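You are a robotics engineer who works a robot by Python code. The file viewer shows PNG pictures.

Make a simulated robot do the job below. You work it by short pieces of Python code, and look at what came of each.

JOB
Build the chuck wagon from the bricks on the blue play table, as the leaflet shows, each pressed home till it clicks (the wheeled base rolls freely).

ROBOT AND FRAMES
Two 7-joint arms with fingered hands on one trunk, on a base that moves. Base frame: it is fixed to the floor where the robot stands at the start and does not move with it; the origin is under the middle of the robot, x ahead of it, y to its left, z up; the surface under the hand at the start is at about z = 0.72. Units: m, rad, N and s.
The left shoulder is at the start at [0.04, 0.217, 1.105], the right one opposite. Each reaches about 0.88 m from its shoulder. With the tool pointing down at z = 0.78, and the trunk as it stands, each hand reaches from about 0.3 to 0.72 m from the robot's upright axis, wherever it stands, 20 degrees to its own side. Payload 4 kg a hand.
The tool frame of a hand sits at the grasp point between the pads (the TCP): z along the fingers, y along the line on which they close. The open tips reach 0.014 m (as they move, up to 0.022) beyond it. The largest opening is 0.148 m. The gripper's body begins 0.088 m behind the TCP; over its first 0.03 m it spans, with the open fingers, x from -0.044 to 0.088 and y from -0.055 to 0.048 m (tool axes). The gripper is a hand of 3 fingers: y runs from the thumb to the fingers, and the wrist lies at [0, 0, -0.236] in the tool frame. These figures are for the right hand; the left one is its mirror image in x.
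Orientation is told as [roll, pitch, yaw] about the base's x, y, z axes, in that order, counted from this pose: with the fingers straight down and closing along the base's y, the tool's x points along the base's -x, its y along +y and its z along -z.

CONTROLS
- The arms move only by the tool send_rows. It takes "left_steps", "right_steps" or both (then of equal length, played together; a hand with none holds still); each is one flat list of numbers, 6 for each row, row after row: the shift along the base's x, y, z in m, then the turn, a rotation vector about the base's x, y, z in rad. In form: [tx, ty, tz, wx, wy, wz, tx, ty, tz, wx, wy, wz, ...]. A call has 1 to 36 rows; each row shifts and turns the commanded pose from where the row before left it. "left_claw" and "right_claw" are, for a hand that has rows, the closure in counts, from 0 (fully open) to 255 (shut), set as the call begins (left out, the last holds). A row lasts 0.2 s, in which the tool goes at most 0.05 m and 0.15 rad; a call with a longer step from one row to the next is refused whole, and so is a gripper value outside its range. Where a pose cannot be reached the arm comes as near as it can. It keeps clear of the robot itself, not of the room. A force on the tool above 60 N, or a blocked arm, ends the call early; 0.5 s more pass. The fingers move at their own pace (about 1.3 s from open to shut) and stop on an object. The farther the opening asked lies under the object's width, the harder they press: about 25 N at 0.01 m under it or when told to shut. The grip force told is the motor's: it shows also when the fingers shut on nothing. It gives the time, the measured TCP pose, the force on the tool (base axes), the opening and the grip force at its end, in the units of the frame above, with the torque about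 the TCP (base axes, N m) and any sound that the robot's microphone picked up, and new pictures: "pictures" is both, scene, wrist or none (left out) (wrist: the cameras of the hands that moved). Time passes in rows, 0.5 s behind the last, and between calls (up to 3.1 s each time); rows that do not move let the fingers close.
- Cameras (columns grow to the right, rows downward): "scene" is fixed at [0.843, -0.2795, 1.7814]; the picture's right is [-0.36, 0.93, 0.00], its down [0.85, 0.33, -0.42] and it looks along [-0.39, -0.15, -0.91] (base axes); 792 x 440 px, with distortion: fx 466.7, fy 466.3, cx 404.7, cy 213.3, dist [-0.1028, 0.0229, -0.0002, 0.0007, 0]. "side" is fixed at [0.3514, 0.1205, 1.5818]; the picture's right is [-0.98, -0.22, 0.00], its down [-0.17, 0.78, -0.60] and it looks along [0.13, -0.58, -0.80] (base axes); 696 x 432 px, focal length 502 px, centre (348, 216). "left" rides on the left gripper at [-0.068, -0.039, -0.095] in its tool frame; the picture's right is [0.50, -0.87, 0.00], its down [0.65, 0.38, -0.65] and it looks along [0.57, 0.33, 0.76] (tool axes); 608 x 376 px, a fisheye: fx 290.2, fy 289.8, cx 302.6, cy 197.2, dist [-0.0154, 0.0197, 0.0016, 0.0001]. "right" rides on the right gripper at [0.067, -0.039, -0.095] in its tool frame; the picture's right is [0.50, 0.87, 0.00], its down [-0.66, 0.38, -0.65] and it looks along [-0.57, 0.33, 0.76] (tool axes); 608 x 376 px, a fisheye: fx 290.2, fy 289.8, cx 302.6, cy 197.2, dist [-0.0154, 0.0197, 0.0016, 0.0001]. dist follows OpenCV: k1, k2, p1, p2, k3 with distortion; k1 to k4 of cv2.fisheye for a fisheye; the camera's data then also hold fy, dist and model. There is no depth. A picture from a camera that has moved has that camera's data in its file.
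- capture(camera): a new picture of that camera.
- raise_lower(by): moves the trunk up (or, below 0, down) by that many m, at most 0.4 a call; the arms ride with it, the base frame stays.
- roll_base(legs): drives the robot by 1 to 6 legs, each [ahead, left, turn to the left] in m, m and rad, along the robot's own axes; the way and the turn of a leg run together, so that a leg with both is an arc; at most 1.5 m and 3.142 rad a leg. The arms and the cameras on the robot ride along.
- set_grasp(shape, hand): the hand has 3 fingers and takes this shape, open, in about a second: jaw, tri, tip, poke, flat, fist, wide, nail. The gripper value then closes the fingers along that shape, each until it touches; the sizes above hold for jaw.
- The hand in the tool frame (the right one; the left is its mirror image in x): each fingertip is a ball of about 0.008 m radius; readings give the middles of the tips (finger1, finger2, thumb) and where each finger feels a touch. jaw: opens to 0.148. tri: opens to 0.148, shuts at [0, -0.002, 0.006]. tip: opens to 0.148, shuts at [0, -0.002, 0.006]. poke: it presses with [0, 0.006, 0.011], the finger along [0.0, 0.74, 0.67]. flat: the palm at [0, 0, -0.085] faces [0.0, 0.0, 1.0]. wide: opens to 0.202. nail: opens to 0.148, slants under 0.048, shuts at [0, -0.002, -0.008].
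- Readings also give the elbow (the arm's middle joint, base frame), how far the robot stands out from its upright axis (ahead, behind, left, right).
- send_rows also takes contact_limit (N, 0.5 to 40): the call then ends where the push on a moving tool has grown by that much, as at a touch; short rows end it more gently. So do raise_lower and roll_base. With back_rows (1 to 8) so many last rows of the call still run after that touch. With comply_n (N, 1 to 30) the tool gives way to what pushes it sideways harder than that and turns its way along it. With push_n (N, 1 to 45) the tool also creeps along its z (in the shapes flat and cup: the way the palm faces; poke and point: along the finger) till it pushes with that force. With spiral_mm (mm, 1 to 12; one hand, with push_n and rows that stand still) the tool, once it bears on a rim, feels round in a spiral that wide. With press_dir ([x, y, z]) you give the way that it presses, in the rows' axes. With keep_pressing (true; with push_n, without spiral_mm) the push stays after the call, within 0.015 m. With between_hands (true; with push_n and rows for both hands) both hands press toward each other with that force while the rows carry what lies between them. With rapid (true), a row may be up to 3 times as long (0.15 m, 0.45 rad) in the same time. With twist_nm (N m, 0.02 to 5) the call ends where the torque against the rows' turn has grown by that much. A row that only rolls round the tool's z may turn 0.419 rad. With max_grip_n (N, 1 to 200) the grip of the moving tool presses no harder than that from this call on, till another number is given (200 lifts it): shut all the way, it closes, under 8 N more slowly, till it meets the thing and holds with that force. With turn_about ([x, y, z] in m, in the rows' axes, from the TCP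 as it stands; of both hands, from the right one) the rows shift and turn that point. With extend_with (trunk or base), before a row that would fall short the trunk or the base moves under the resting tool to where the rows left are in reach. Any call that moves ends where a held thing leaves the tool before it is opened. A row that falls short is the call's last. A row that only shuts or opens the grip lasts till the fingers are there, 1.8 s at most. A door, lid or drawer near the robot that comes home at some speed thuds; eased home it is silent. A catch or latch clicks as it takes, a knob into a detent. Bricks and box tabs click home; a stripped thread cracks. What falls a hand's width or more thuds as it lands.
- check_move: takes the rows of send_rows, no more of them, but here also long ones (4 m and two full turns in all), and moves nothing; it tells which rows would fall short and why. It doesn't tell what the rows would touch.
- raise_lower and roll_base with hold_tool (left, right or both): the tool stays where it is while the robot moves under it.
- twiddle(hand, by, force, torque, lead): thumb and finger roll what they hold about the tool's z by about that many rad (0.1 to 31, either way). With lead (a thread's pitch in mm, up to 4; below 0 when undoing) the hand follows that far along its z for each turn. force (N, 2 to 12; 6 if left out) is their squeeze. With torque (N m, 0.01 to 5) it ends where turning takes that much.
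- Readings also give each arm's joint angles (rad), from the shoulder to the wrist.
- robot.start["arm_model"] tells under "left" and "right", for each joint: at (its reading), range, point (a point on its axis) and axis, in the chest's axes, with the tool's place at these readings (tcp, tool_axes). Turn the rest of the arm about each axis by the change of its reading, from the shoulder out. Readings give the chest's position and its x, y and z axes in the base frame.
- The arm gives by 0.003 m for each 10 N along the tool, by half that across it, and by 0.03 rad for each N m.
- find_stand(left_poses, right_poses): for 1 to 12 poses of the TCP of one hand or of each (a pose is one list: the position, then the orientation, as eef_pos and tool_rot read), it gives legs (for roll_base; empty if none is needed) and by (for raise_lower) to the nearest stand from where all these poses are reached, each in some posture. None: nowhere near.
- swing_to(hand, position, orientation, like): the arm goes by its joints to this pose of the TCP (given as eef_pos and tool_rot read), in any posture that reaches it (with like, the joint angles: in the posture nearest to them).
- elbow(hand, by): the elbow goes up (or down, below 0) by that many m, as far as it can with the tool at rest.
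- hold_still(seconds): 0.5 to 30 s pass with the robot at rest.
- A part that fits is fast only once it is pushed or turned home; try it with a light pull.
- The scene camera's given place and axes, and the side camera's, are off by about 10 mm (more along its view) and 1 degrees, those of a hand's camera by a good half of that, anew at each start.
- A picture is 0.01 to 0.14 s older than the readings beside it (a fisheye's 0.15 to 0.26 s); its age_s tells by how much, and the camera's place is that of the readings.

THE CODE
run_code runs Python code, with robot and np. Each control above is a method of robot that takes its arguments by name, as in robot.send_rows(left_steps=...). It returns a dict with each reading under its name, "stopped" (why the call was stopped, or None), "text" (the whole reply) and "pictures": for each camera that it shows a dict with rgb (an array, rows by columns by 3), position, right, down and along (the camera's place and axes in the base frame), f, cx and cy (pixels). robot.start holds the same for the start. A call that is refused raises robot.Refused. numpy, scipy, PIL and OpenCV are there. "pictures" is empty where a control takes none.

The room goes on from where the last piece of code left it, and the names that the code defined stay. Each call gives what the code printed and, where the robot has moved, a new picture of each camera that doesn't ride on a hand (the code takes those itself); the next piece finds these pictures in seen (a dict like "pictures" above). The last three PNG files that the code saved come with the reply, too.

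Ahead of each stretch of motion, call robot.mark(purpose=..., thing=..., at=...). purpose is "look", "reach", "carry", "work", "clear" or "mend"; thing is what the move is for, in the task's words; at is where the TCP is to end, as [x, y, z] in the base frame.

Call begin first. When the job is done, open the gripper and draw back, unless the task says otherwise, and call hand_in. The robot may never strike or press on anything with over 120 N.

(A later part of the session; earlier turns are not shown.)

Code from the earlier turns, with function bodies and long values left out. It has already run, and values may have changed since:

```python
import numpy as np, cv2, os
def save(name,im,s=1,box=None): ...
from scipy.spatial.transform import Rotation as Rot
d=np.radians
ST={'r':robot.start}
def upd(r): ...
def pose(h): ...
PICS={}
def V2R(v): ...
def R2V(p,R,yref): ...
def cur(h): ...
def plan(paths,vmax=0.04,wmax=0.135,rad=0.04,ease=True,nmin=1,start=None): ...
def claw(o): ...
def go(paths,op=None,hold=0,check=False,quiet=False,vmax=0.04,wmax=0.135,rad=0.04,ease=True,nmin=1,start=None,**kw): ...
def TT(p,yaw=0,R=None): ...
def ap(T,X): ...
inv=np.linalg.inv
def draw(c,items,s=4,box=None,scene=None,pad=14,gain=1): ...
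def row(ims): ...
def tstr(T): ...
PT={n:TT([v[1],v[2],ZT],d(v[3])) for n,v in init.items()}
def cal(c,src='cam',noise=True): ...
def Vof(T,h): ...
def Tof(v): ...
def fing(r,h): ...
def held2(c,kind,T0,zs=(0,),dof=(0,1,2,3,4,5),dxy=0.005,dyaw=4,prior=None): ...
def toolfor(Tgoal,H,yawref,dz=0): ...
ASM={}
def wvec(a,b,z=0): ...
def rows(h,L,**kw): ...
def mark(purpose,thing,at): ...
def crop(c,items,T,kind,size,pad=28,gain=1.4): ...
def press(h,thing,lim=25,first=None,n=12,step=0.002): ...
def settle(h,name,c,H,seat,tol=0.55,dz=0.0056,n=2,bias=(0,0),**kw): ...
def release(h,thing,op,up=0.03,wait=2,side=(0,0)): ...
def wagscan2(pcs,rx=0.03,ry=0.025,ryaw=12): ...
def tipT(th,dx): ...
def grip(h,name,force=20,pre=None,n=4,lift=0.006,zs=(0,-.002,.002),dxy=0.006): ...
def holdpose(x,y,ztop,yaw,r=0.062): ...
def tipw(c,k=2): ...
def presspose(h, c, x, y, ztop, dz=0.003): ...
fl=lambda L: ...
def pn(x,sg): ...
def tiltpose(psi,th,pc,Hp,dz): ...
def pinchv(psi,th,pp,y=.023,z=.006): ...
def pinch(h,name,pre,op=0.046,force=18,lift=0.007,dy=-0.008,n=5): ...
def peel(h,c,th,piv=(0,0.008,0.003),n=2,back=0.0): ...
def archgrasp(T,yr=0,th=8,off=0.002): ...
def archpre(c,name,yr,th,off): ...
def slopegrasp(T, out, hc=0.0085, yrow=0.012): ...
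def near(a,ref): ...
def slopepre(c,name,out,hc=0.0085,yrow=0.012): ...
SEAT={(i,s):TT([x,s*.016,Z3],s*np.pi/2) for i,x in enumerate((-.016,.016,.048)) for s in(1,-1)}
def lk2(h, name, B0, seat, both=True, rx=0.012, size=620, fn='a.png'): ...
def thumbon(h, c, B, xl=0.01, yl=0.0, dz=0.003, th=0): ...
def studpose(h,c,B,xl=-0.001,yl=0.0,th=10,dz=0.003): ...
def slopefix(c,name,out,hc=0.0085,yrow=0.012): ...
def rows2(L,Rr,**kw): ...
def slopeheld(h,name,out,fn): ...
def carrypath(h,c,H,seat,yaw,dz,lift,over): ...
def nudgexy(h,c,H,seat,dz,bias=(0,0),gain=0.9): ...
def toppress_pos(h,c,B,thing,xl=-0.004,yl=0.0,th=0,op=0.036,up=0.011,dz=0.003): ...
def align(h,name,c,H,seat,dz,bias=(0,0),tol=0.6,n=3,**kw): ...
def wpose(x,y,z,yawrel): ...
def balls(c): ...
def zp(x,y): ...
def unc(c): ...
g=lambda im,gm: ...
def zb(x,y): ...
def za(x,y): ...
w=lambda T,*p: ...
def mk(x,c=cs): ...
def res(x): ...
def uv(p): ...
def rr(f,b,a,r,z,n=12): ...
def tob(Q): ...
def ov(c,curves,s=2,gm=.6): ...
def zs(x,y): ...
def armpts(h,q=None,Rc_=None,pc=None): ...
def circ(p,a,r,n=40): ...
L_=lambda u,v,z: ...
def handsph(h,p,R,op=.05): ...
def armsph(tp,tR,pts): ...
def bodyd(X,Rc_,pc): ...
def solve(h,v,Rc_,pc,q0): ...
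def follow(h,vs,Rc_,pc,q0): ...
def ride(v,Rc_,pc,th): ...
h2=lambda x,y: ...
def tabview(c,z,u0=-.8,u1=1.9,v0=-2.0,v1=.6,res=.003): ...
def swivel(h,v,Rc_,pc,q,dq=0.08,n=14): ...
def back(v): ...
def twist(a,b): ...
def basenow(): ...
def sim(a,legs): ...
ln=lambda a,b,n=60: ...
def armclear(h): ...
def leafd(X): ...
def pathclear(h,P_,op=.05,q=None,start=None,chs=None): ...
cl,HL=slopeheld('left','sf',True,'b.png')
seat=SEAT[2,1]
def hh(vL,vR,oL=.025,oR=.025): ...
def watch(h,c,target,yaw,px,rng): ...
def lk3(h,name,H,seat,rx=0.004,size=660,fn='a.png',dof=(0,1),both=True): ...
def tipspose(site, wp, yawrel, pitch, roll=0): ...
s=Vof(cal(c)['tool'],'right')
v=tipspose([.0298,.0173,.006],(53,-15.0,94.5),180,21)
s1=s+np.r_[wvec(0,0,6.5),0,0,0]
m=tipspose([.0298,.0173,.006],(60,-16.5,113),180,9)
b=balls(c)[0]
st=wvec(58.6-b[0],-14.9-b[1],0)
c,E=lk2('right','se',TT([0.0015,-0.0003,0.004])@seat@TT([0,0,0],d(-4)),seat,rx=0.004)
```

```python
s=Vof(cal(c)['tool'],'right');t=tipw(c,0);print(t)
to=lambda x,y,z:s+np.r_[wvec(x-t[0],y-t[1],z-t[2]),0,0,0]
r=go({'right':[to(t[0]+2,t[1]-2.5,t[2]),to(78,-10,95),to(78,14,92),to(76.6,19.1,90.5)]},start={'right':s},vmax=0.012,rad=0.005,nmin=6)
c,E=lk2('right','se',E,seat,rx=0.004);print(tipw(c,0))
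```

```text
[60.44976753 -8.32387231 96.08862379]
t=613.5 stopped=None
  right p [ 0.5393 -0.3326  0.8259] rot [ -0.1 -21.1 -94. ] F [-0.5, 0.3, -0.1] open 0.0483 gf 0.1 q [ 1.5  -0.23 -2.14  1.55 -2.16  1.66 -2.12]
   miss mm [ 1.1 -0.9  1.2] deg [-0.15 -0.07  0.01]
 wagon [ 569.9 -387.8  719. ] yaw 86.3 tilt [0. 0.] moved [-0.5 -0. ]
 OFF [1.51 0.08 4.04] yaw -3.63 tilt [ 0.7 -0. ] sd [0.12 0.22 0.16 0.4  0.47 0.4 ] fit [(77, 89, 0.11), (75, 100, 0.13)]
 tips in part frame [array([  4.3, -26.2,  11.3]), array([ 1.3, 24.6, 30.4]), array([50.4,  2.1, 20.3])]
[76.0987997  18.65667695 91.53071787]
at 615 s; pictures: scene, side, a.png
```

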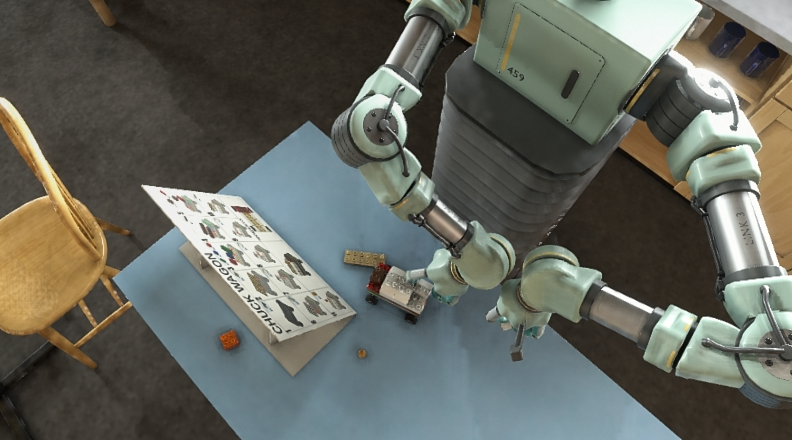

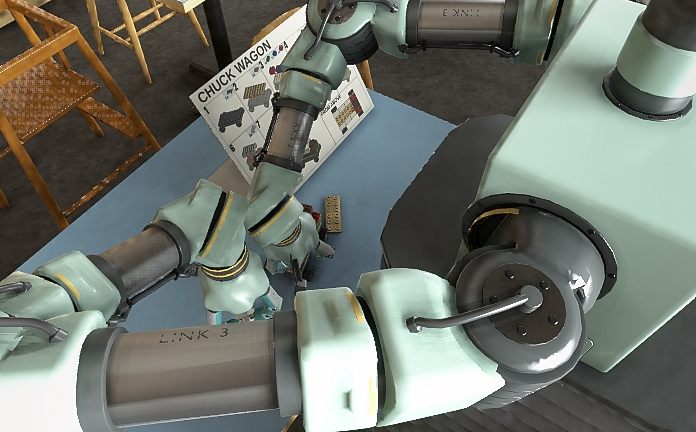

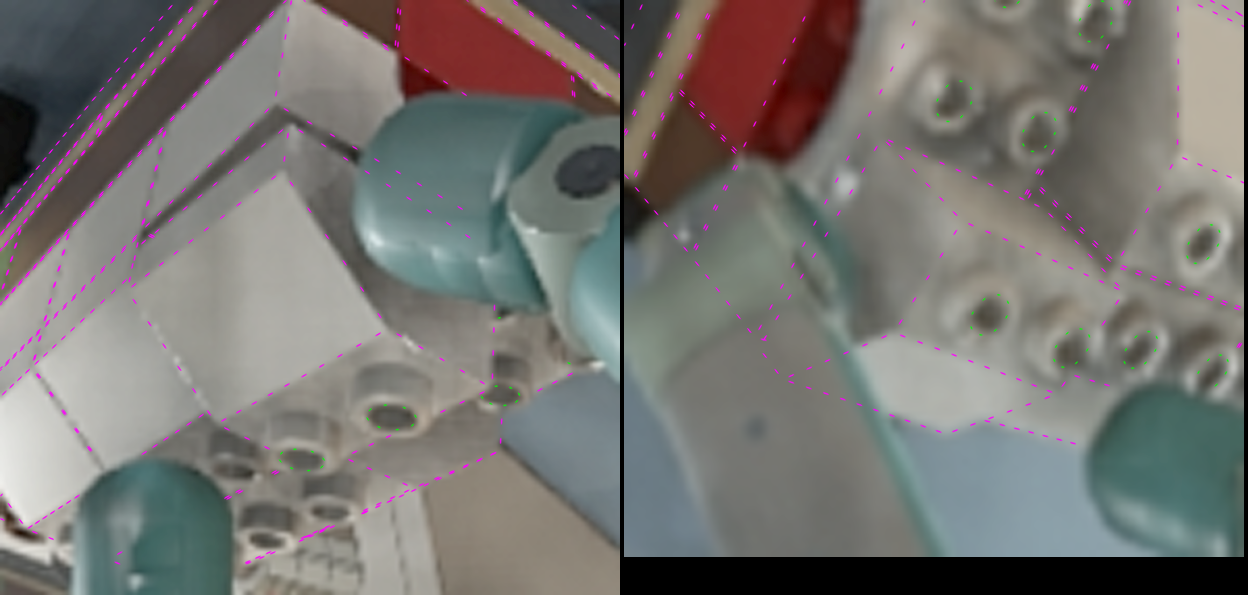

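```python
r=rows('right',[wvec(-0.7,0.4,-0.4)]*2+[wvec(-0.42,0.22,0)]*6)
c,E=lk2('right','se',TT([0.0003,0,0.004])@seat,seat,rx=0.004);print(tipw(c,0))
```

```text
t=618.3 stopped=None
  right p [ 0.5371 -0.3363  0.8247] rot [ -0.1 -21.1 -94. ] F [0.1, -0.1, 0.4] open 0.0483 gf 0.1 q [ 1.5  -0.22 -2.15  1.56 -2.16  1.65 -2.11]
 wagon [ 569.9 -388.2  719. ] yaw 86.3 tilt [0. 0.] moved [-0.3 -0.1]
 OFF [0.13 0.08 3.96] yaw -0.26 tilt [ 3.9 -0.9] sd [0.11 0.21 0.16 0.42 0.48 0.37] fit [(72, 88, 0.12), (73, 100, 0.1)]
 tips in part frame [array([  4.9, -24.1,  10.2]), array([ 5.3, 27.8, 26.5]), array([52.8,  1.9, 17.1])]
[72.86219707 20.73234547 89.07381147]
at 620 s; pictures: scene, side, a.png
```

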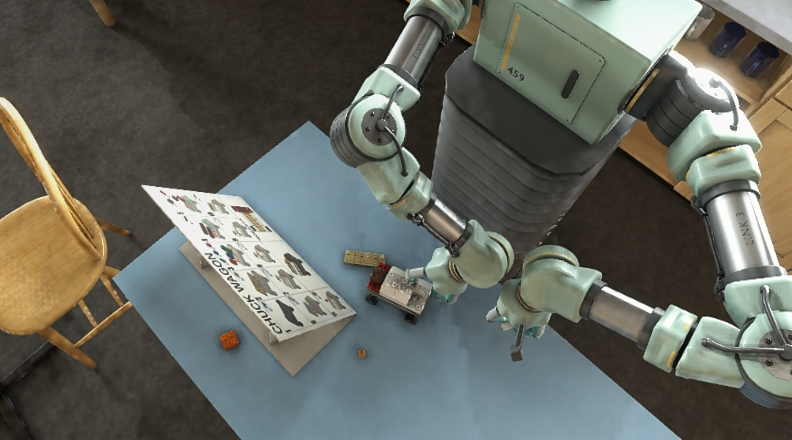

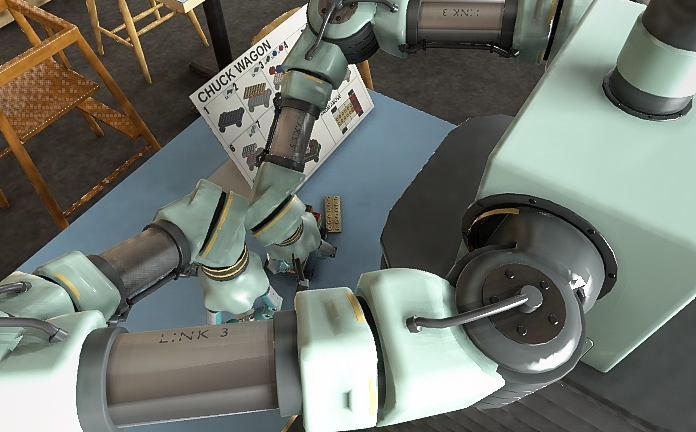

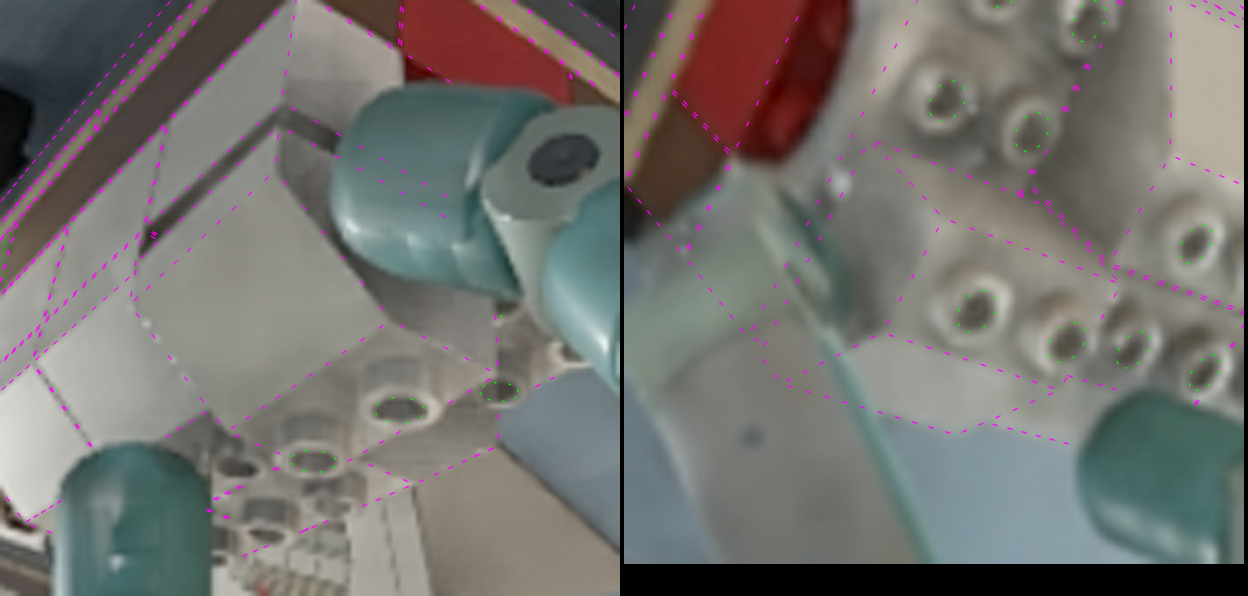

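```python
s=Vof(cal(c)['tool'],'right')
v=tipspose([0,.0050,.0065],(47.0,11.5,104.2+10.5+2.5),180,0)
mark('work','white slope',v)
m1=s+np.r_[wvec(3.5,0,2),0,0,0];m15=tipspose([.0276,.016,.006],(79,17,106),180,12);m2=tipspose([0,.016,.0065],(49,9,122),180,2)
r=go({'right':[m1,m15,m2]},start={'right':s},nmin=6,vmax=0.012,rad=0.004)
r=go({'right':[v]},start={'right':m2},op={'right':0},nmin=4,hold=1,max_grip_n=15)
r=rows('right',[[0,0,0]])
c,E=lk2('right','se',E,seat,rx=0.004);print(balls(c))
```

```text
t=621.4 stopped=None
  right p [ 0.5496 -0.3382  0.8494] rot [ -0.4  -1.9 -93.7] F [0.3, -0.3, 0.1] open 0.0483 gf 0.0 q [ 1.48  0.05 -1.96  1.72 -2.15  1.46 -2.14]
   miss mm [ 1.4 -0.8  1.9] deg [0.02 0.13 0.39]
t=623.1 stopped=None
  right p [ 0.5573 -0.34    0.8444] rot [ -0.3  -0.2 -93.8] F [-0.4, 1.0, -0.3] open 0.0052 gf 0.0 q [ 1.46  0.07 -1.95  1.69 -2.15  1.43 -2.17]
   miss mm [0.8 0.2 1.7] deg [-0.09 -0.15  0.3 ]
t=624.1 stopped=None
  right p [ 0.5572 -0.34    0.8445] rot [ -0.3  -0.2 -93.8] F [-0.1, -0.3, -0.3] open 0.0 gf 14.4 q [ 1.46  0.07 -1.95  1.69 -2.15  1.43 -2.17]
 wagon [ 570.2 -387.6  719. ] yaw 86.5 tilt [0. 0.] moved [ 0.6 -0.3]
 OFF [ 0.07 -0.13  4.28] yaw -0.01 tilt [ 3.4 -0.6] sd [0.12 0.16 0.27 0.57 0.55 0.42] fit [(51, 71, 0.13), (70, 88, 0.07)]
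 tips in part frame [array([-3.2, -1.4, 36.3]), array([-2.9, 11. , 37. ]), array([ 6.3,  4.3, 37.2])]
[[ 53.59623227  10.68732058 116.86756999]
 [ 37.15950923  11.35783745 118.32722174]
 [ 45.7868113   24.24662172 118.25153586]]
at 625 s; pictures: scene, side, a.png
```

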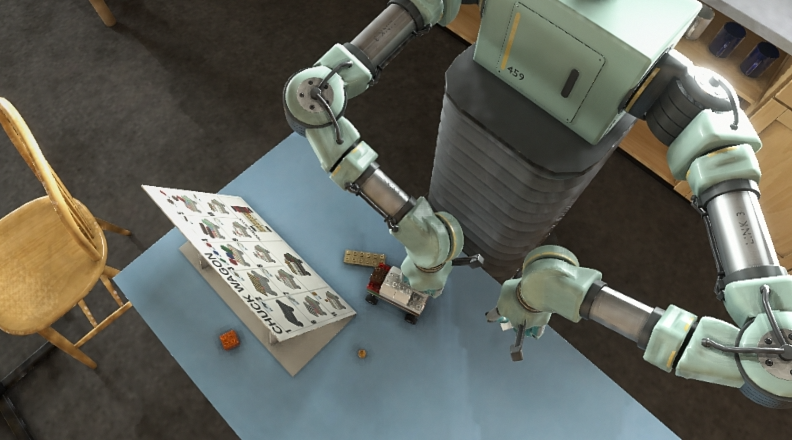

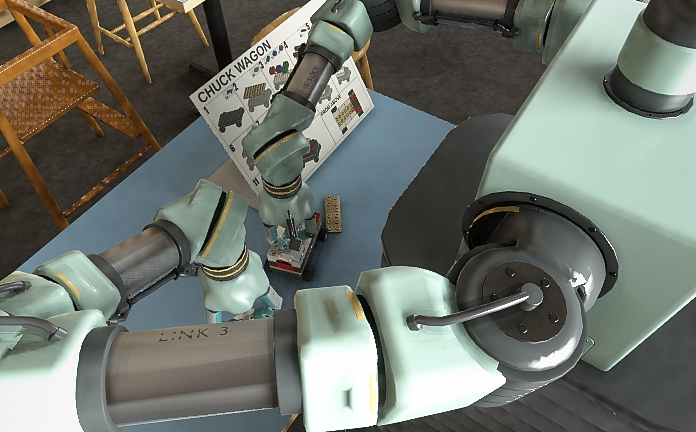

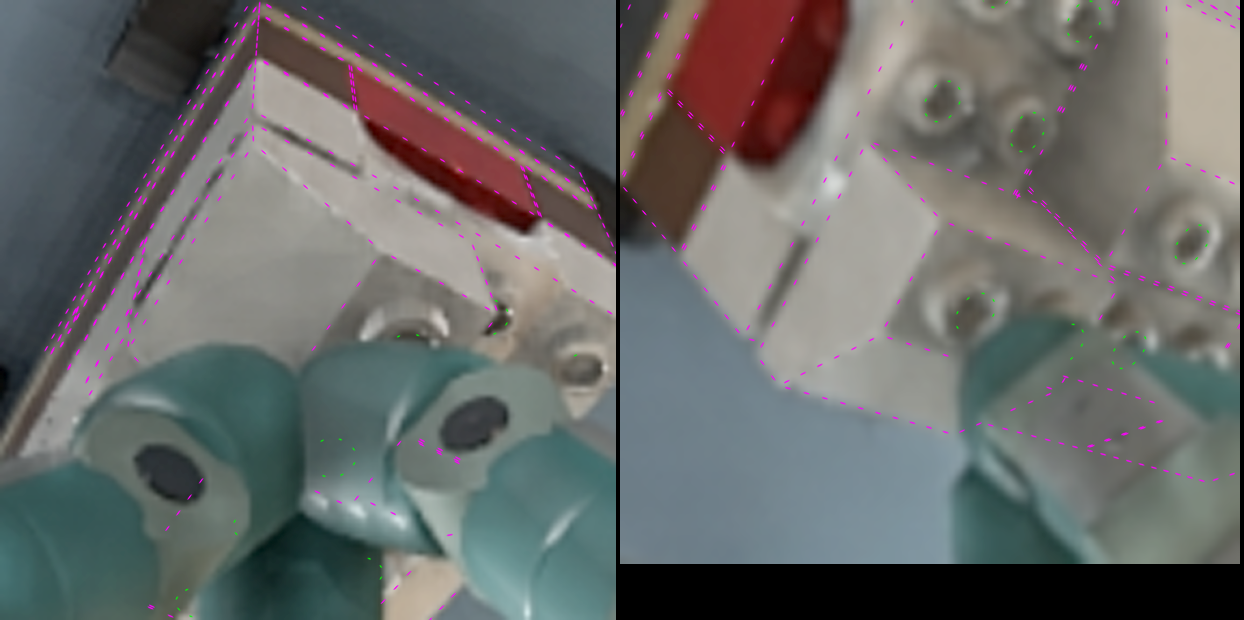

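```python
r=press('right','white slope',lim=20,first=wvec(1.0,0.3,-2),n=6,step=0.002)
c,E=lk2('right','se',TT([0,0,0.002])@seat,seat,rx=0.006);print(balls(c))
```

```text
t=627.1 stopped=None
  right p [ 0.5584 -0.3396  0.8347] rot [  0.1  -0.1 -93.7] F [0.0, 0.4, 11.4] open 0.0 gf 15.0 q [ 1.44  0.06 -1.96  1.68 -2.16  1.41 -2.17]
{'right_fingertips': [[0.0053, 0.0042, 0.0075], [-0.007, 0.0039, 0.0061], [-0.0004, -0.0053, 0.0062]]}
 wagon [ 570.9 -387.8  719. ] yaw 86.5 tilt [0. 0.] moved [-0.2 -0.7]
 OFF [-0.6   0.57  1.9 ] yaw 0.05 tilt [ 1.6 -0.4] sd [0.15 0.22 0.35 0.74 0.87 0.51] fit [(44, 71, 0.21), (56, 86, 0.21)]
 tips in part frame [array([-4. , -4.8, 29. ]), array([-3.7,  7.5, 30. ]), array([ 5.5,  0.9, 30. ])]
[[ 54.98129186  10.78790198 107.19174781]
 [ 38.54023837  11.44540386 108.60790158]
 [ 47.15126458  24.34466464 108.48090405]]
at 628 s; pictures: scene, side, a.png
```

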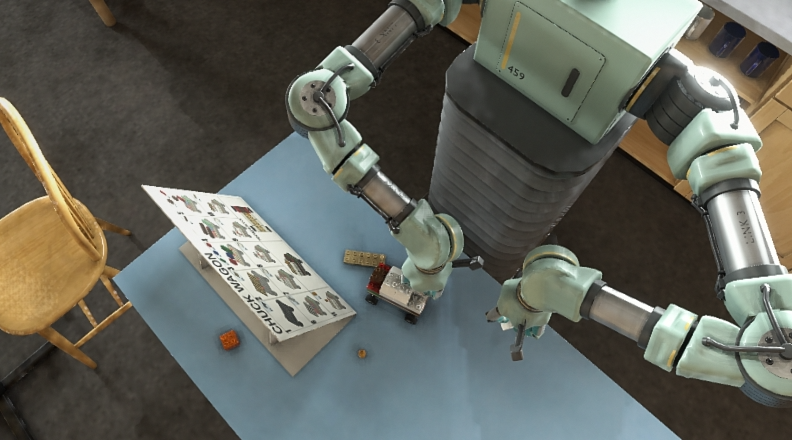

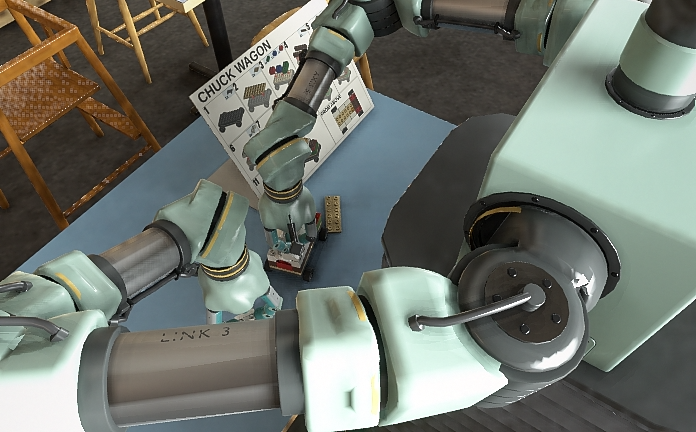

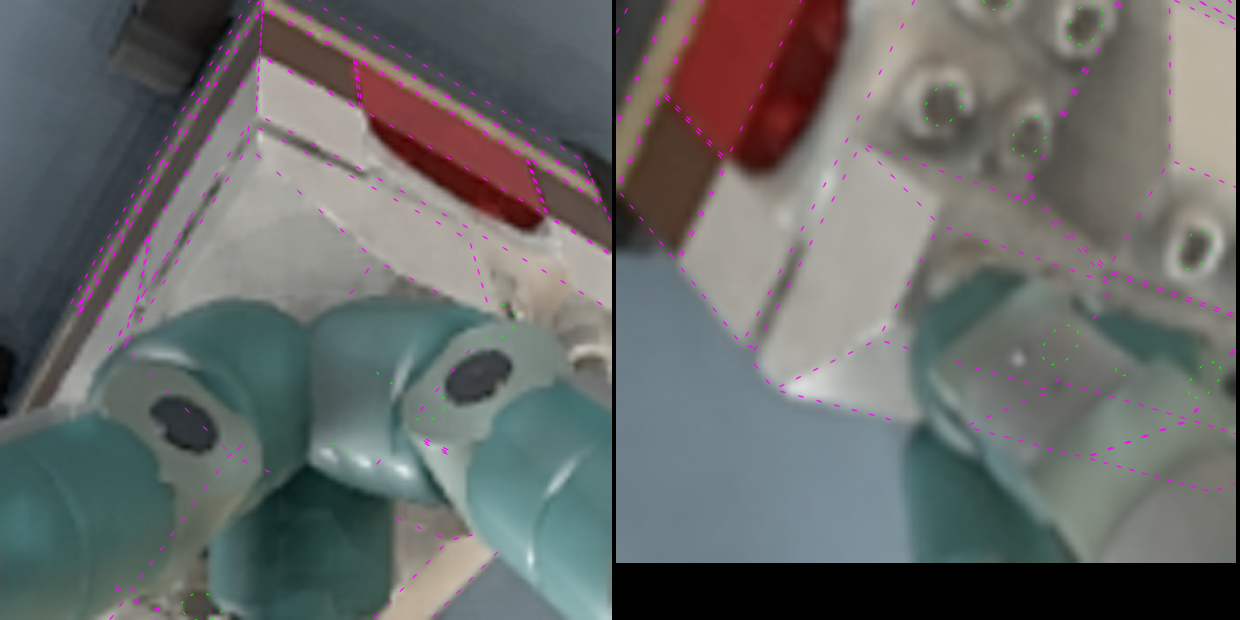

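```python
r=rows('right',[wvec(0,0.5,-2)]*4,contact_limit=22);fing(r,'right')
c,E=lk2('right','se',TT([0,0,0.0005])@seat,seat,rx=0.006);print(balls(c))
```

```text
t=631.4 stopped=None
  right p [ 0.5581 -0.3379  0.8337] rot [  0.4   0.5 -93.5] F [-2.0, 0.6, 28.3] open 0.0 gf 15.1 q [ 1.44  0.06 -1.96  1.68 -2.17  1.4  -2.17]
{'right_fingertips': [[0.005, 0.0035, 0.0061], [-0.0042, 0.0034, 0.0048], [0.0, -0.0056, 0.0055]]}
 wagon [ 570.7 -386.2  719. ] yaw 86.5 tilt [0. 0.] moved [1.6 0.3]
 OFF [ 0.57  0.49 -0.14] yaw -0.21 tilt [-3.  -2.8] sd [0.14 0.2  0.32 0.66 0.86 0.48] fit [(53, 76, 0.24), (53, 80, 0.17)]
 tips in part frame [array([-1.9, -5.4, 31.1]), array([-1.8,  3.7, 32.8]), array([ 7.2, -0.4, 31.4])]
[[ 54.37832516  11.58821434 107.60448742]
 [ 41.1760931   11.54425967 108.78695515]
 [ 47.31248254  24.61842315 108.05073893]]
at 632 s; pictures: scene, side, a.png
```

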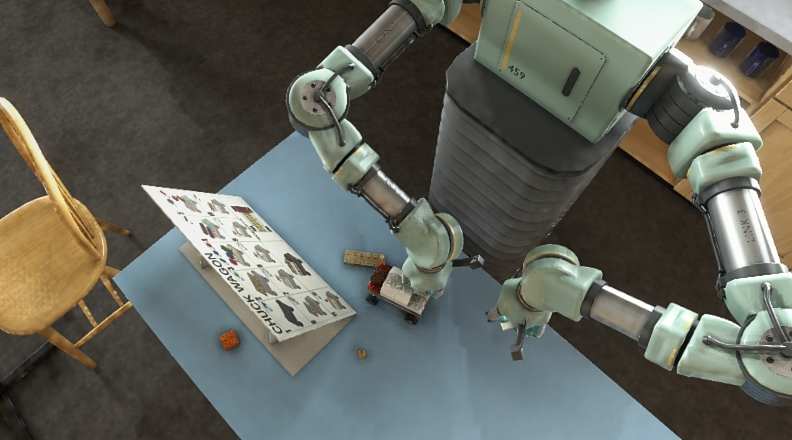

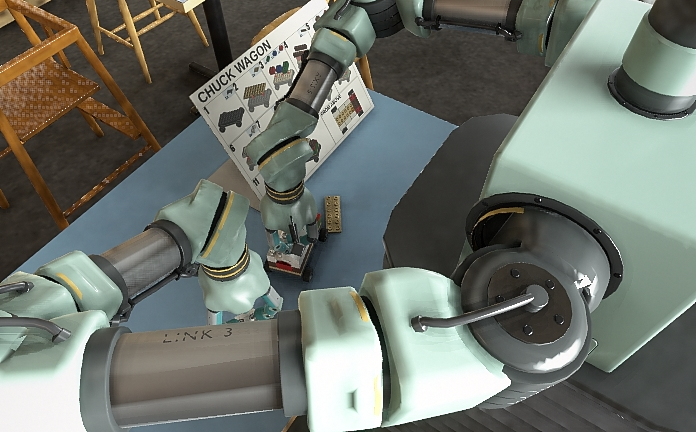

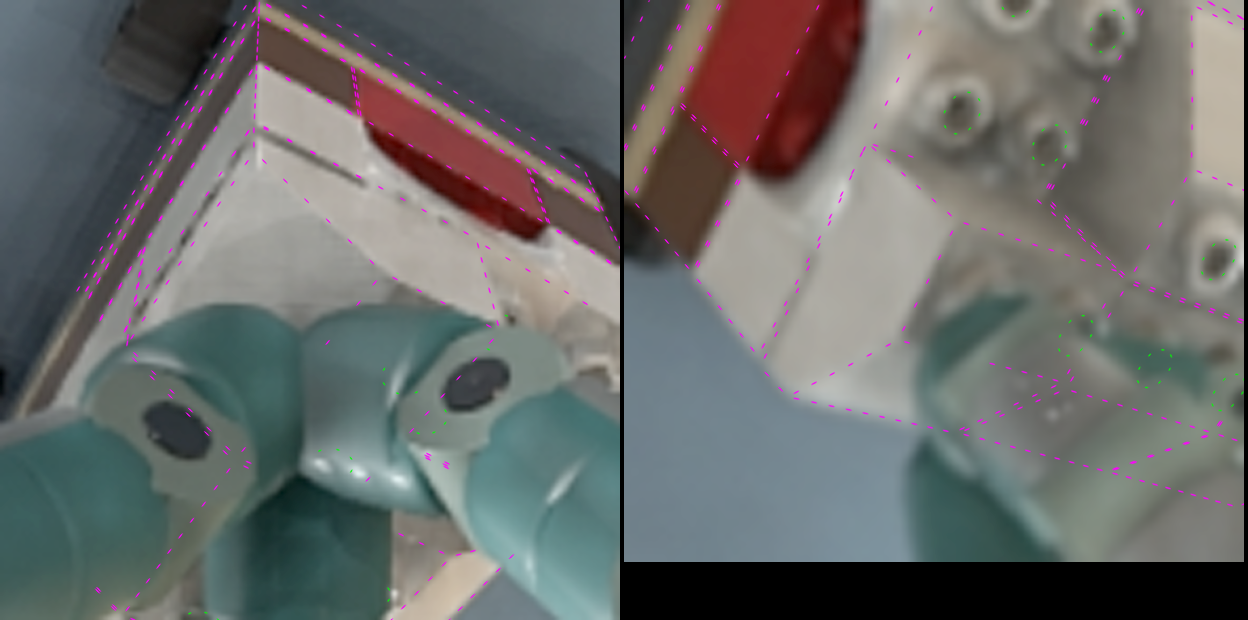

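```python
r=rows('right',[wvec(0,0.8,-0.4)]*4,contact_limit=14);fing(r,'right')
c,E=lk2('right','se',TT([0,0,0.0005])@seat,seat,rx=0.006);print(balls(c))
```

```text
t=635.6 stopped=None
  right p [ 0.5521 -0.3378  0.8307] rot [  0.3   0.4 -93.7] F [-1.1, -0.2, 23.5] open 0.0 gf 15.2 q [ 1.43  0.07 -1.97  1.69 -2.17  1.4  -2.15]
{'right_fingertips': [[0.0043, 0.0034, 0.0052], [-0.0059, 0.0015, 0.0051], [-0.0008, -0.0062, 0.0074]]}
 wagon [ 570.1 -385.4  719. ] yaw 86.3 tilt [0. 0.] moved [0.7 0.7]
 OFF [ 0.36 -0.12  0.24] yaw 0.09 tilt [-0.8 -0.1] sd [0.16 0.2  0.3  0.76 0.7  0.56] fit [(27, 60, 0.2), (64, 95, 0.13)]
 tips in part frame [array([ 2.2, -2.9, 28.6]), array([ 4.1,  7.3, 28.7]), array([11.8,  2.3, 26.3])]
[[ 52.75564068  16.51717797 105.36300974]
 [ 38.16801233  19.33428975 105.3206954 ]
 [ 45.37758382  30.12386628 103.01379598]]
at 637 s; pictures: scene, side, a.png
```

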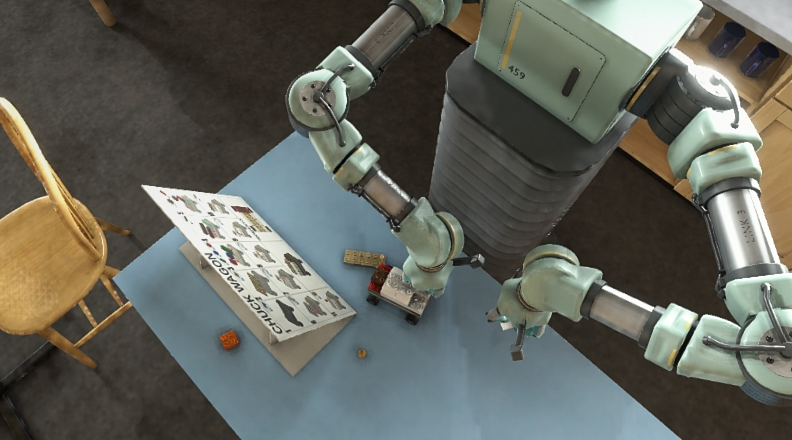

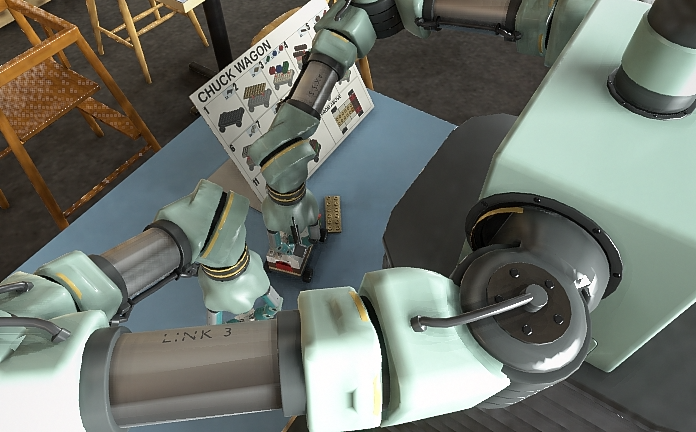

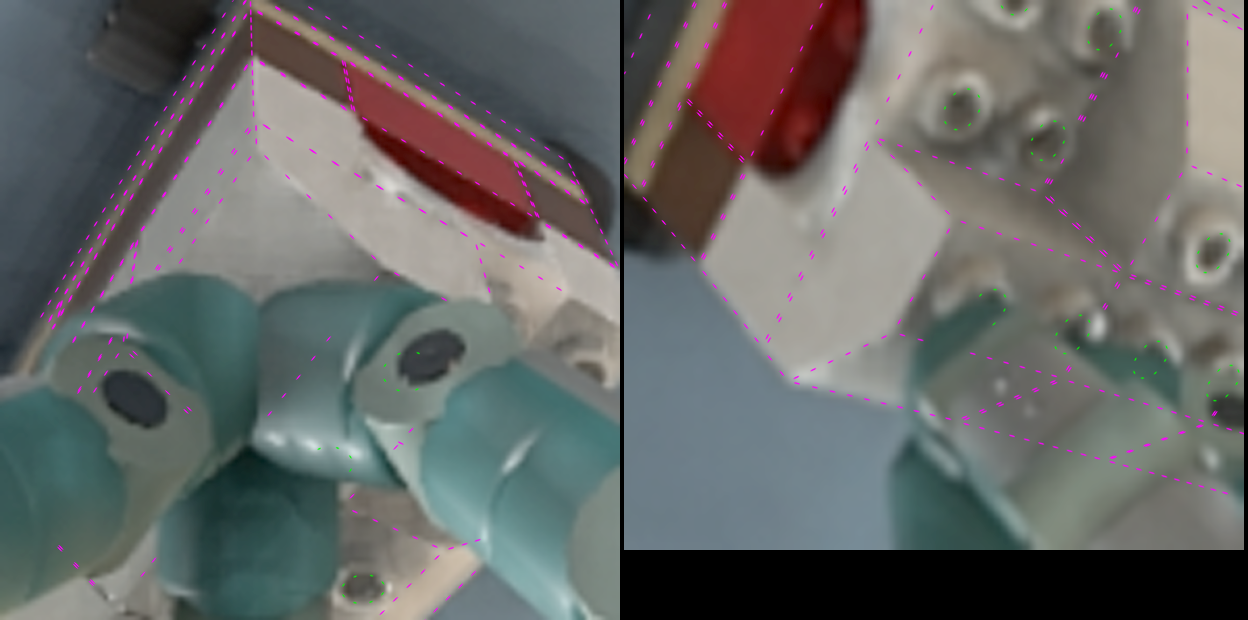

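```python
print([l for l in r['text'].split('\n') if 'heard' in l],[l for l in ST['r']['text'].split('\n') if 'heard' in l])
r=rows('right',[wvec(0,-0.3,-1.3)]*3,contact_limit=14);fing(r,'right')
```

```text
[] []
t=639.5 stopped=None
  right p [ 0.5531 -0.3386  0.8304] rot [  0.2   0.5 -93.7] F [-4.1, 0.8, 30.5] open 0.0 gf 15.1 q [ 1.43  0.07 -1.97  1.68 -2.17  1.4  -2.16]
{'right_fingertips': [[0.0043, 0.0019, 0.0049], [-0.0059, 0.0015, 0.0051], [-0.0005, -0.007, 0.0074]]}
at 640 s; pictures: scene, side
```

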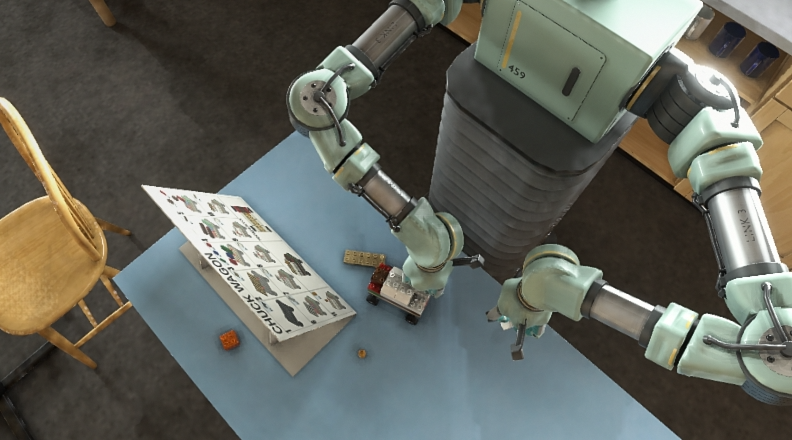

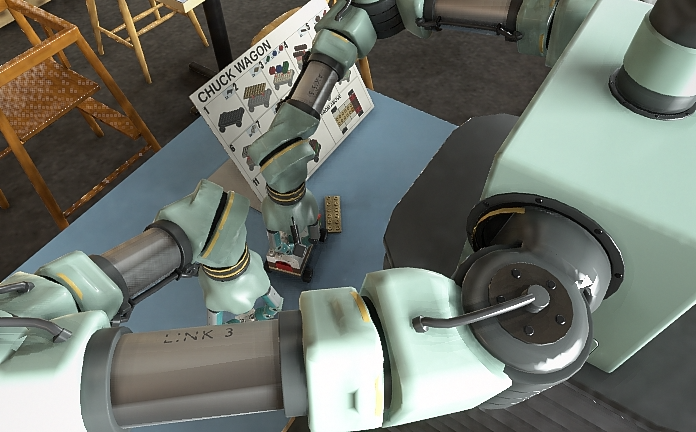

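```python
HEARD=[]
_upd=upd
def snap(h,name,n=4):
    rs=[robot.capture(camera=h) for _ in range(n)]
    for x in rs:
        for l in x['text'].split('\n'):
            if 'heard' in l: print('  (during pictures)',l);HEARD.append((x['t'],l))
    c=dict(rs[-1]['pictures'][h]); c['rgb']=np.clip(np.mean([x['pictures'][h]['rgb'].astype(float) for x in rs],0)+.5,0,255).astype(np.uint8)
    upd(rs[-1]); c['hand']=h
    if h in('left','right'):
        c['tp'],c['tR']=pose(h); c['tips']=np.array(ST['r'][h+'_fingertips'])
    PICS[name]=c; return c
a=snap('right','q1',8);b=snap('left','q2',8)
save('a.png',row([crop(cal(p),[],PT['wagon']@seat,'slope',700) for p in(a,b)]))
print(ST['r']['text'][:300])
```

```text
t: 639.5
left_eef_pos: [0.571, -0.1609, 0.9012]
left_tool_rot: [-0.004, 0.003, 0.614]
left_wrist_force: [-0.2, 0.3, 0.8]
left_ft_torque: [0.03, -0.02, -0.01]
left_opening: 0.0247
left_gripper_force: 9.2
left_shape: jaw
left_fingertips: [[-0.0197, 0.0077, 0.0046], [0.0179, 0.0033, 0.0059], [0.0007, -
at 644 s; pictures: a.png
```

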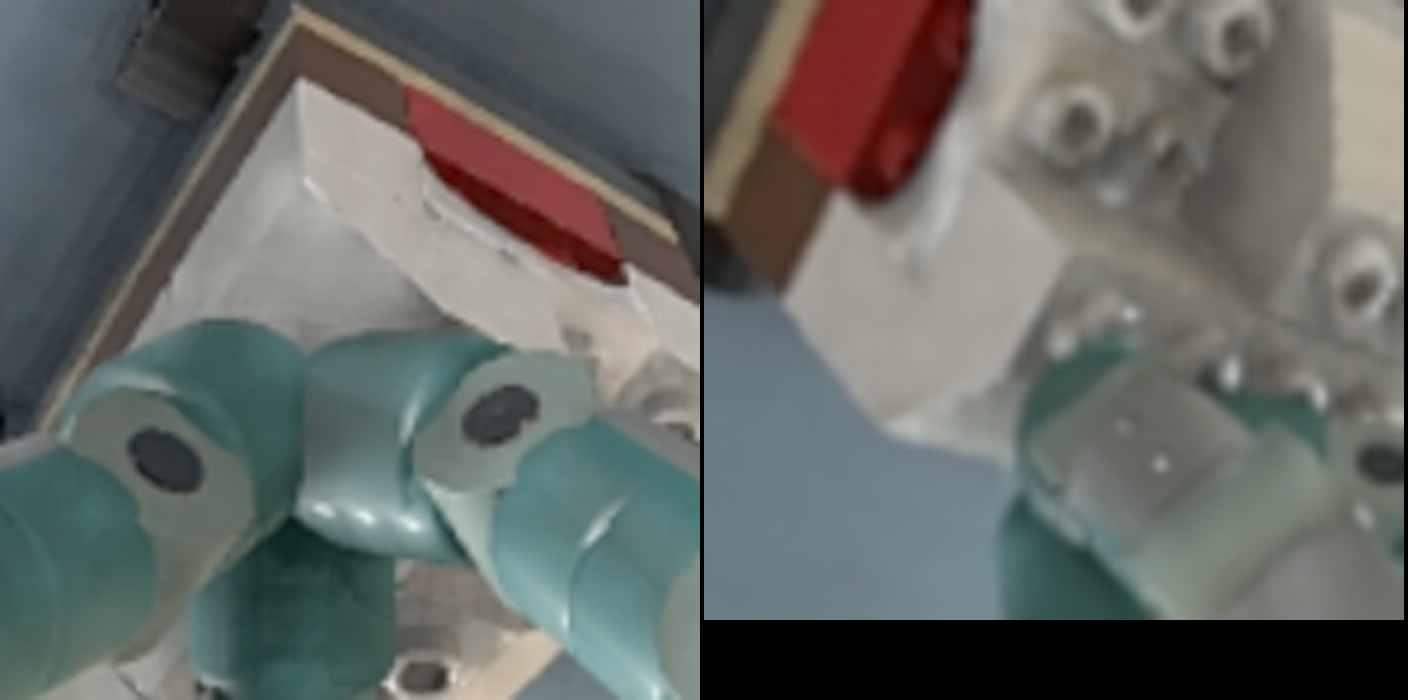

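```python
mark('clear','white slope',pose('right')[0]+[0,0,0.03])
r=rows('right',[wvec(0,1.0,5),wvec(0,1.0,6),wvec(0,0.5,6),wvec(0,0,10),wvec(-4,8,14)],right_claw=claw(0.0))
c,E=lk2('right','se',seat,seat,rx=0.01);print(balls(c))
save('b.png',row([crop(cal(p),[],PT['wagon']@seat,'slope',700) for p in c['pcs']]))
```

```text
t=645.2 stopped=None
  right p [ 0.5414 -0.3425  0.8573] rot [ -0.3   0.2 -93.7] F [0.5, 0.5, 0.2] open 0.0 gf 14.8 q [ 1.48  0.1  -1.93  1.78 -2.17  1.45 -2.13]
 wagon [ 570.4 -386.   719. ] yaw 86.3 tilt [0. 0.] moved [-0.5 -0.4]
 OFF [ 0.43  0.08 -0.24] yaw -0.47 tilt [-1.  -0.3] sd [0.11 0.18 0.22 0.63 0.55 0.49] fit [(60, 87, 0.11), (84, 99, 0.11)]
 tips in part frame [array([12.6,  1.2, 55. ]), array([13.3, 12.1, 56.1]), array([22.2,  6.8, 55.9])]
[[ 48.32467825  26.95617884 131.31356033]
 [ 33.22961383  28.07078853 132.17183431]
 [ 40.64167275  40.5540431  132.14955598]]
at 646 s; pictures: scene, side, a.png, b.png
```

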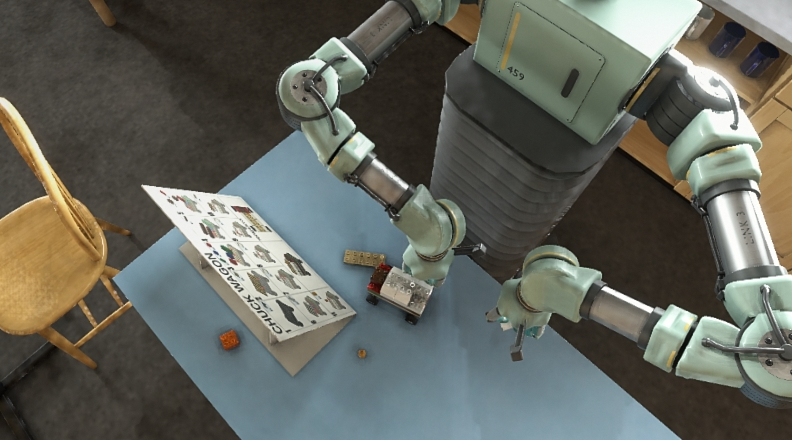

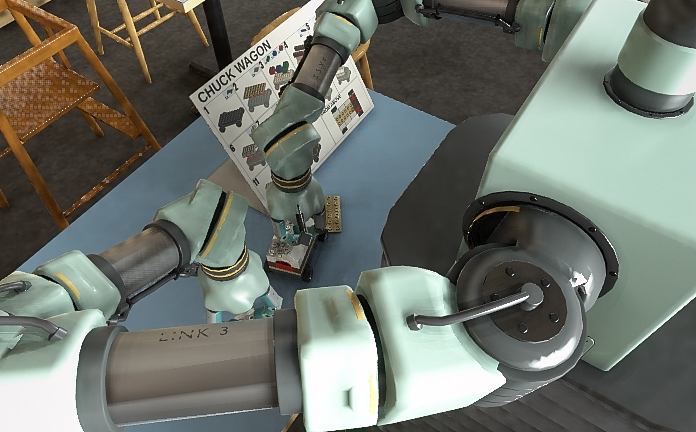

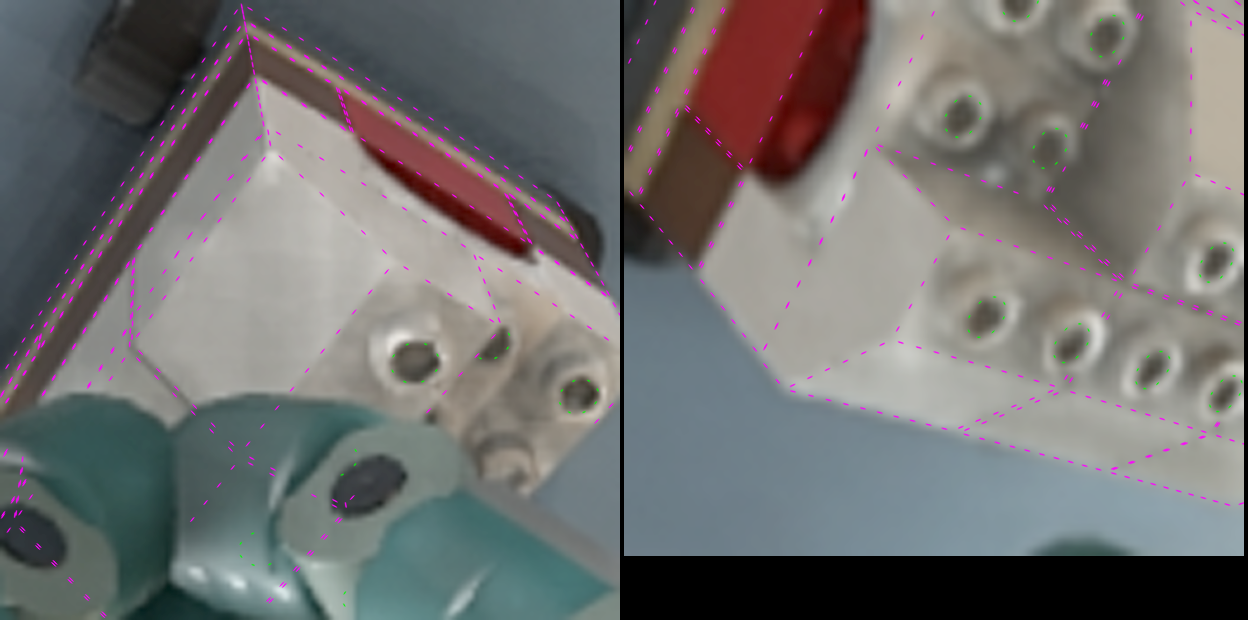

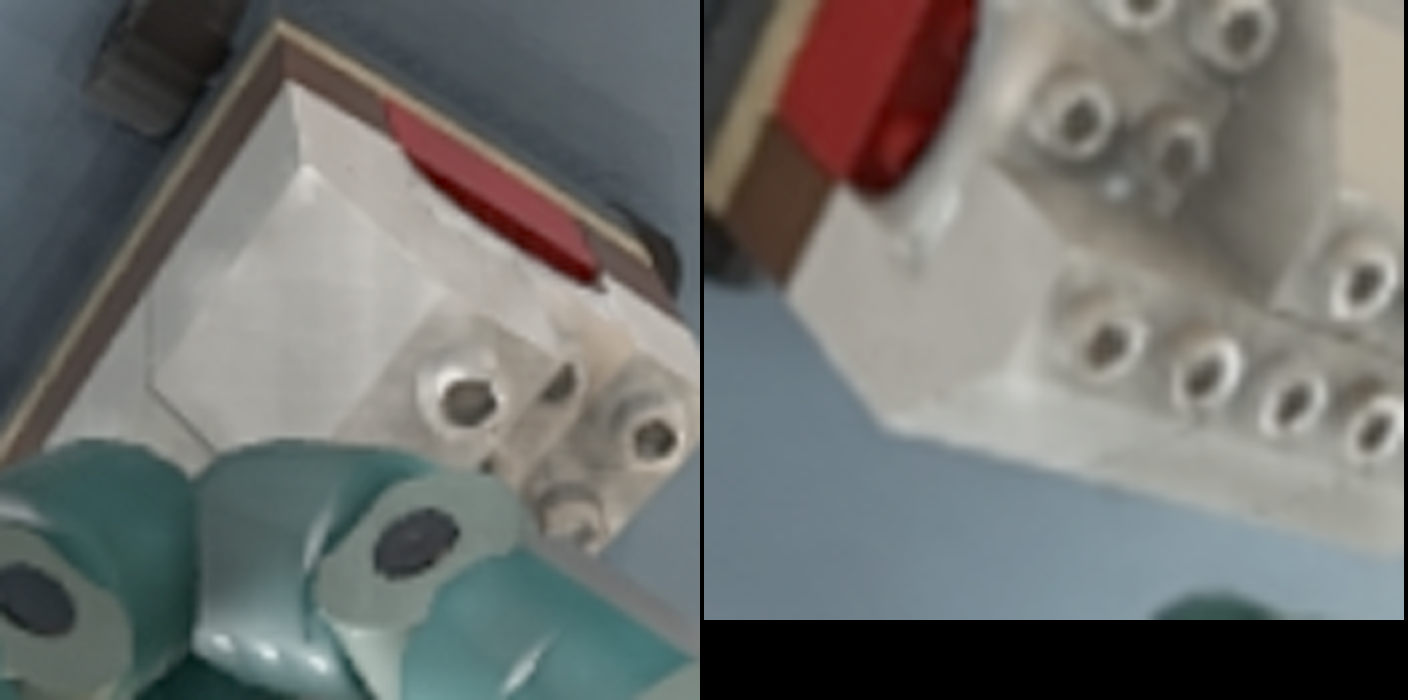

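```python
ASM['se']=seat.copy();seat=SEAT[2,-1]
cl=snap('left','sf_g2',8);HL,inf,cc2=held2(cl,'slope',HL,(0,-.001,.001),dxy=0.003);print(tstr(HL),inf,np.round(cl['tips']*1e3,1))
save('a.png',draw(cc2,[('slope',HL)],4,(220,80,400,260),gain=1.1))
hR=holdpose(-.048,0,.0872,d(176));print(np.round(hR,4))
vL=toolfor(PT['wagon']@TT([0.005,-0.003,0])@seat,HL,d(86),0.011);print(np.round(vL,4),np.degrees(vL[3:]))
for yw in(176,160,190):
    h_=holdpose(-.048,0,.0872,d(yw));X,r_=handsph('right',h_[:3],V2R(h_),.11);print(yw,hh(vL,h_,.025,.11),(leafd(X)-r_).min())
```

```text
[-1.7  0.2 31.8] yaw -94.0 tilt [-0.5 -5.6] {'n': 55, 'tot': 62, 'med': 0.21, 'sd': array([0.21, 0.26, 0.41, 0.64, 0.48, 0.42])} [[-19.7   7.7   4.6]
 [ 17.9   3.3   5.9]
 [  0.7 -11.4   1.7]]
[ 0.5629 -0.4957  0.8202  3.0718  0.      0.    ]
[ 0.5897 -0.3359  0.8382  1.4356 -0.0044 -0.0979] [82.25270535 -0.25192201 -5.60813803]
176 0.016330584035418108 0.04242421165000741
160 0.017771228636206608 0.0625781787096775
190 0.015595676974867856 0.02910509520467881
at 649 s; pictures: a.png
```

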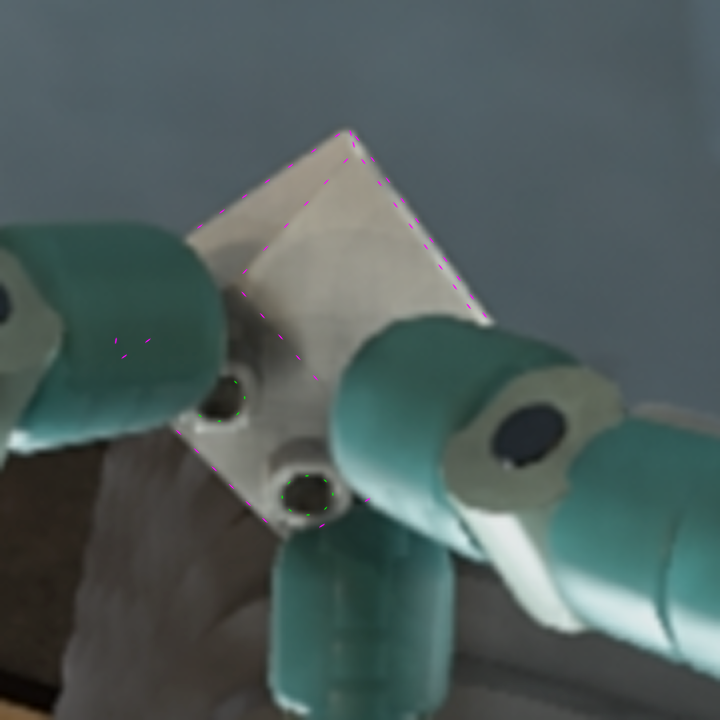

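```python
hR=tipspose([0,-.0625,.0062],(-48,0,98.5),85,-9);hR[3]=near(hR[3],d(176))
sR=cur('right');sL=cur('left')
PR=[np.r_[sR[:3]+wvec(-70,-5,8),sR[3]-d(35),0,0],hR+[0,0,0.025,d(5),0,0],hR]
vL=toolfor(PT['wagon']@TT([0.018,-0.004,0])@seat,HL,d(86),0.032)
P_={'right':PR,'left':[vL+np.r_[wvec(30,0,15),-d(8),0,0],vL]}
rw,ends=plan(P_,0.03,0.135,0.02)
vs={h:[cur(h)] for h in P_}
for h in P_:
    T=Tof(vs[h][0])
    for x in rw[h]:
        T=TT(T[:3,3]+x[:3],R=Rot.from_rotvec(x[3:]).as_matrix()@T[:3,:3]);vs[h].append(R2V(T[:3,3],T[:3,:3],vs[h][-1][3]))
print([round(hh(a,b,.025,.11)*1e3) for a,b in zip(vs['left'],vs['right'])])
print([np.round(np.ravel(ap(inv(PT['wagon'])@Tof(b),np.array([0,-.0625,.0062])))*1e3).tolist() for b in vs['right']])
print(min((leafd(handsph('right',b[:3],V2R(b),.11)[0])-handsph('right',b[:3],V2R(b),.11)[1]).min() for b in vs['right']))
rc=go(P_,check=True,vmax=0.03,rad=0.02)
```

```text
[57, 60, 61, 56, 54, 53, 54, 57, 63, 62, 55, 49, 45, 42, 41]
[[41.0, 94.0, 132.0], [38.0, 94.0, 133.0], [31.0, 91.0, 135.0], [24.0, 88.0, 137.0], [16.0, 84.0, 138.0], [9.0, 78.0, 138.0], [3.0, 71.0, 137.0], [-2.0, 62.0, 135.0], [-9.0, 52.0, 133.0], [-16.0, 42.0, 131.0], [-24.0, 32.0, 129.0], [-33.0, 21.0, 126.0], [-43.0, 10.0, 122.0], [-48.0, 2.0, 107.0], [-48.0, 0.0, 99.0]]
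0.042521489121146006
14 rows: every row is in reach
left fingertips at the last pose, as now bent (base frame): [[0.588, -0.303, 0.853], [0.586, -0.341, 0.853], [0.603, -0.325, 0.857]]
right fingertips at the last pose, as now bent (base frame): [[0.563, -0.5, 0.807], [0.552, -0.497, 0.808], [0.56, -0.489, 0.809]]
at 651 s; pictures: scene, side
```

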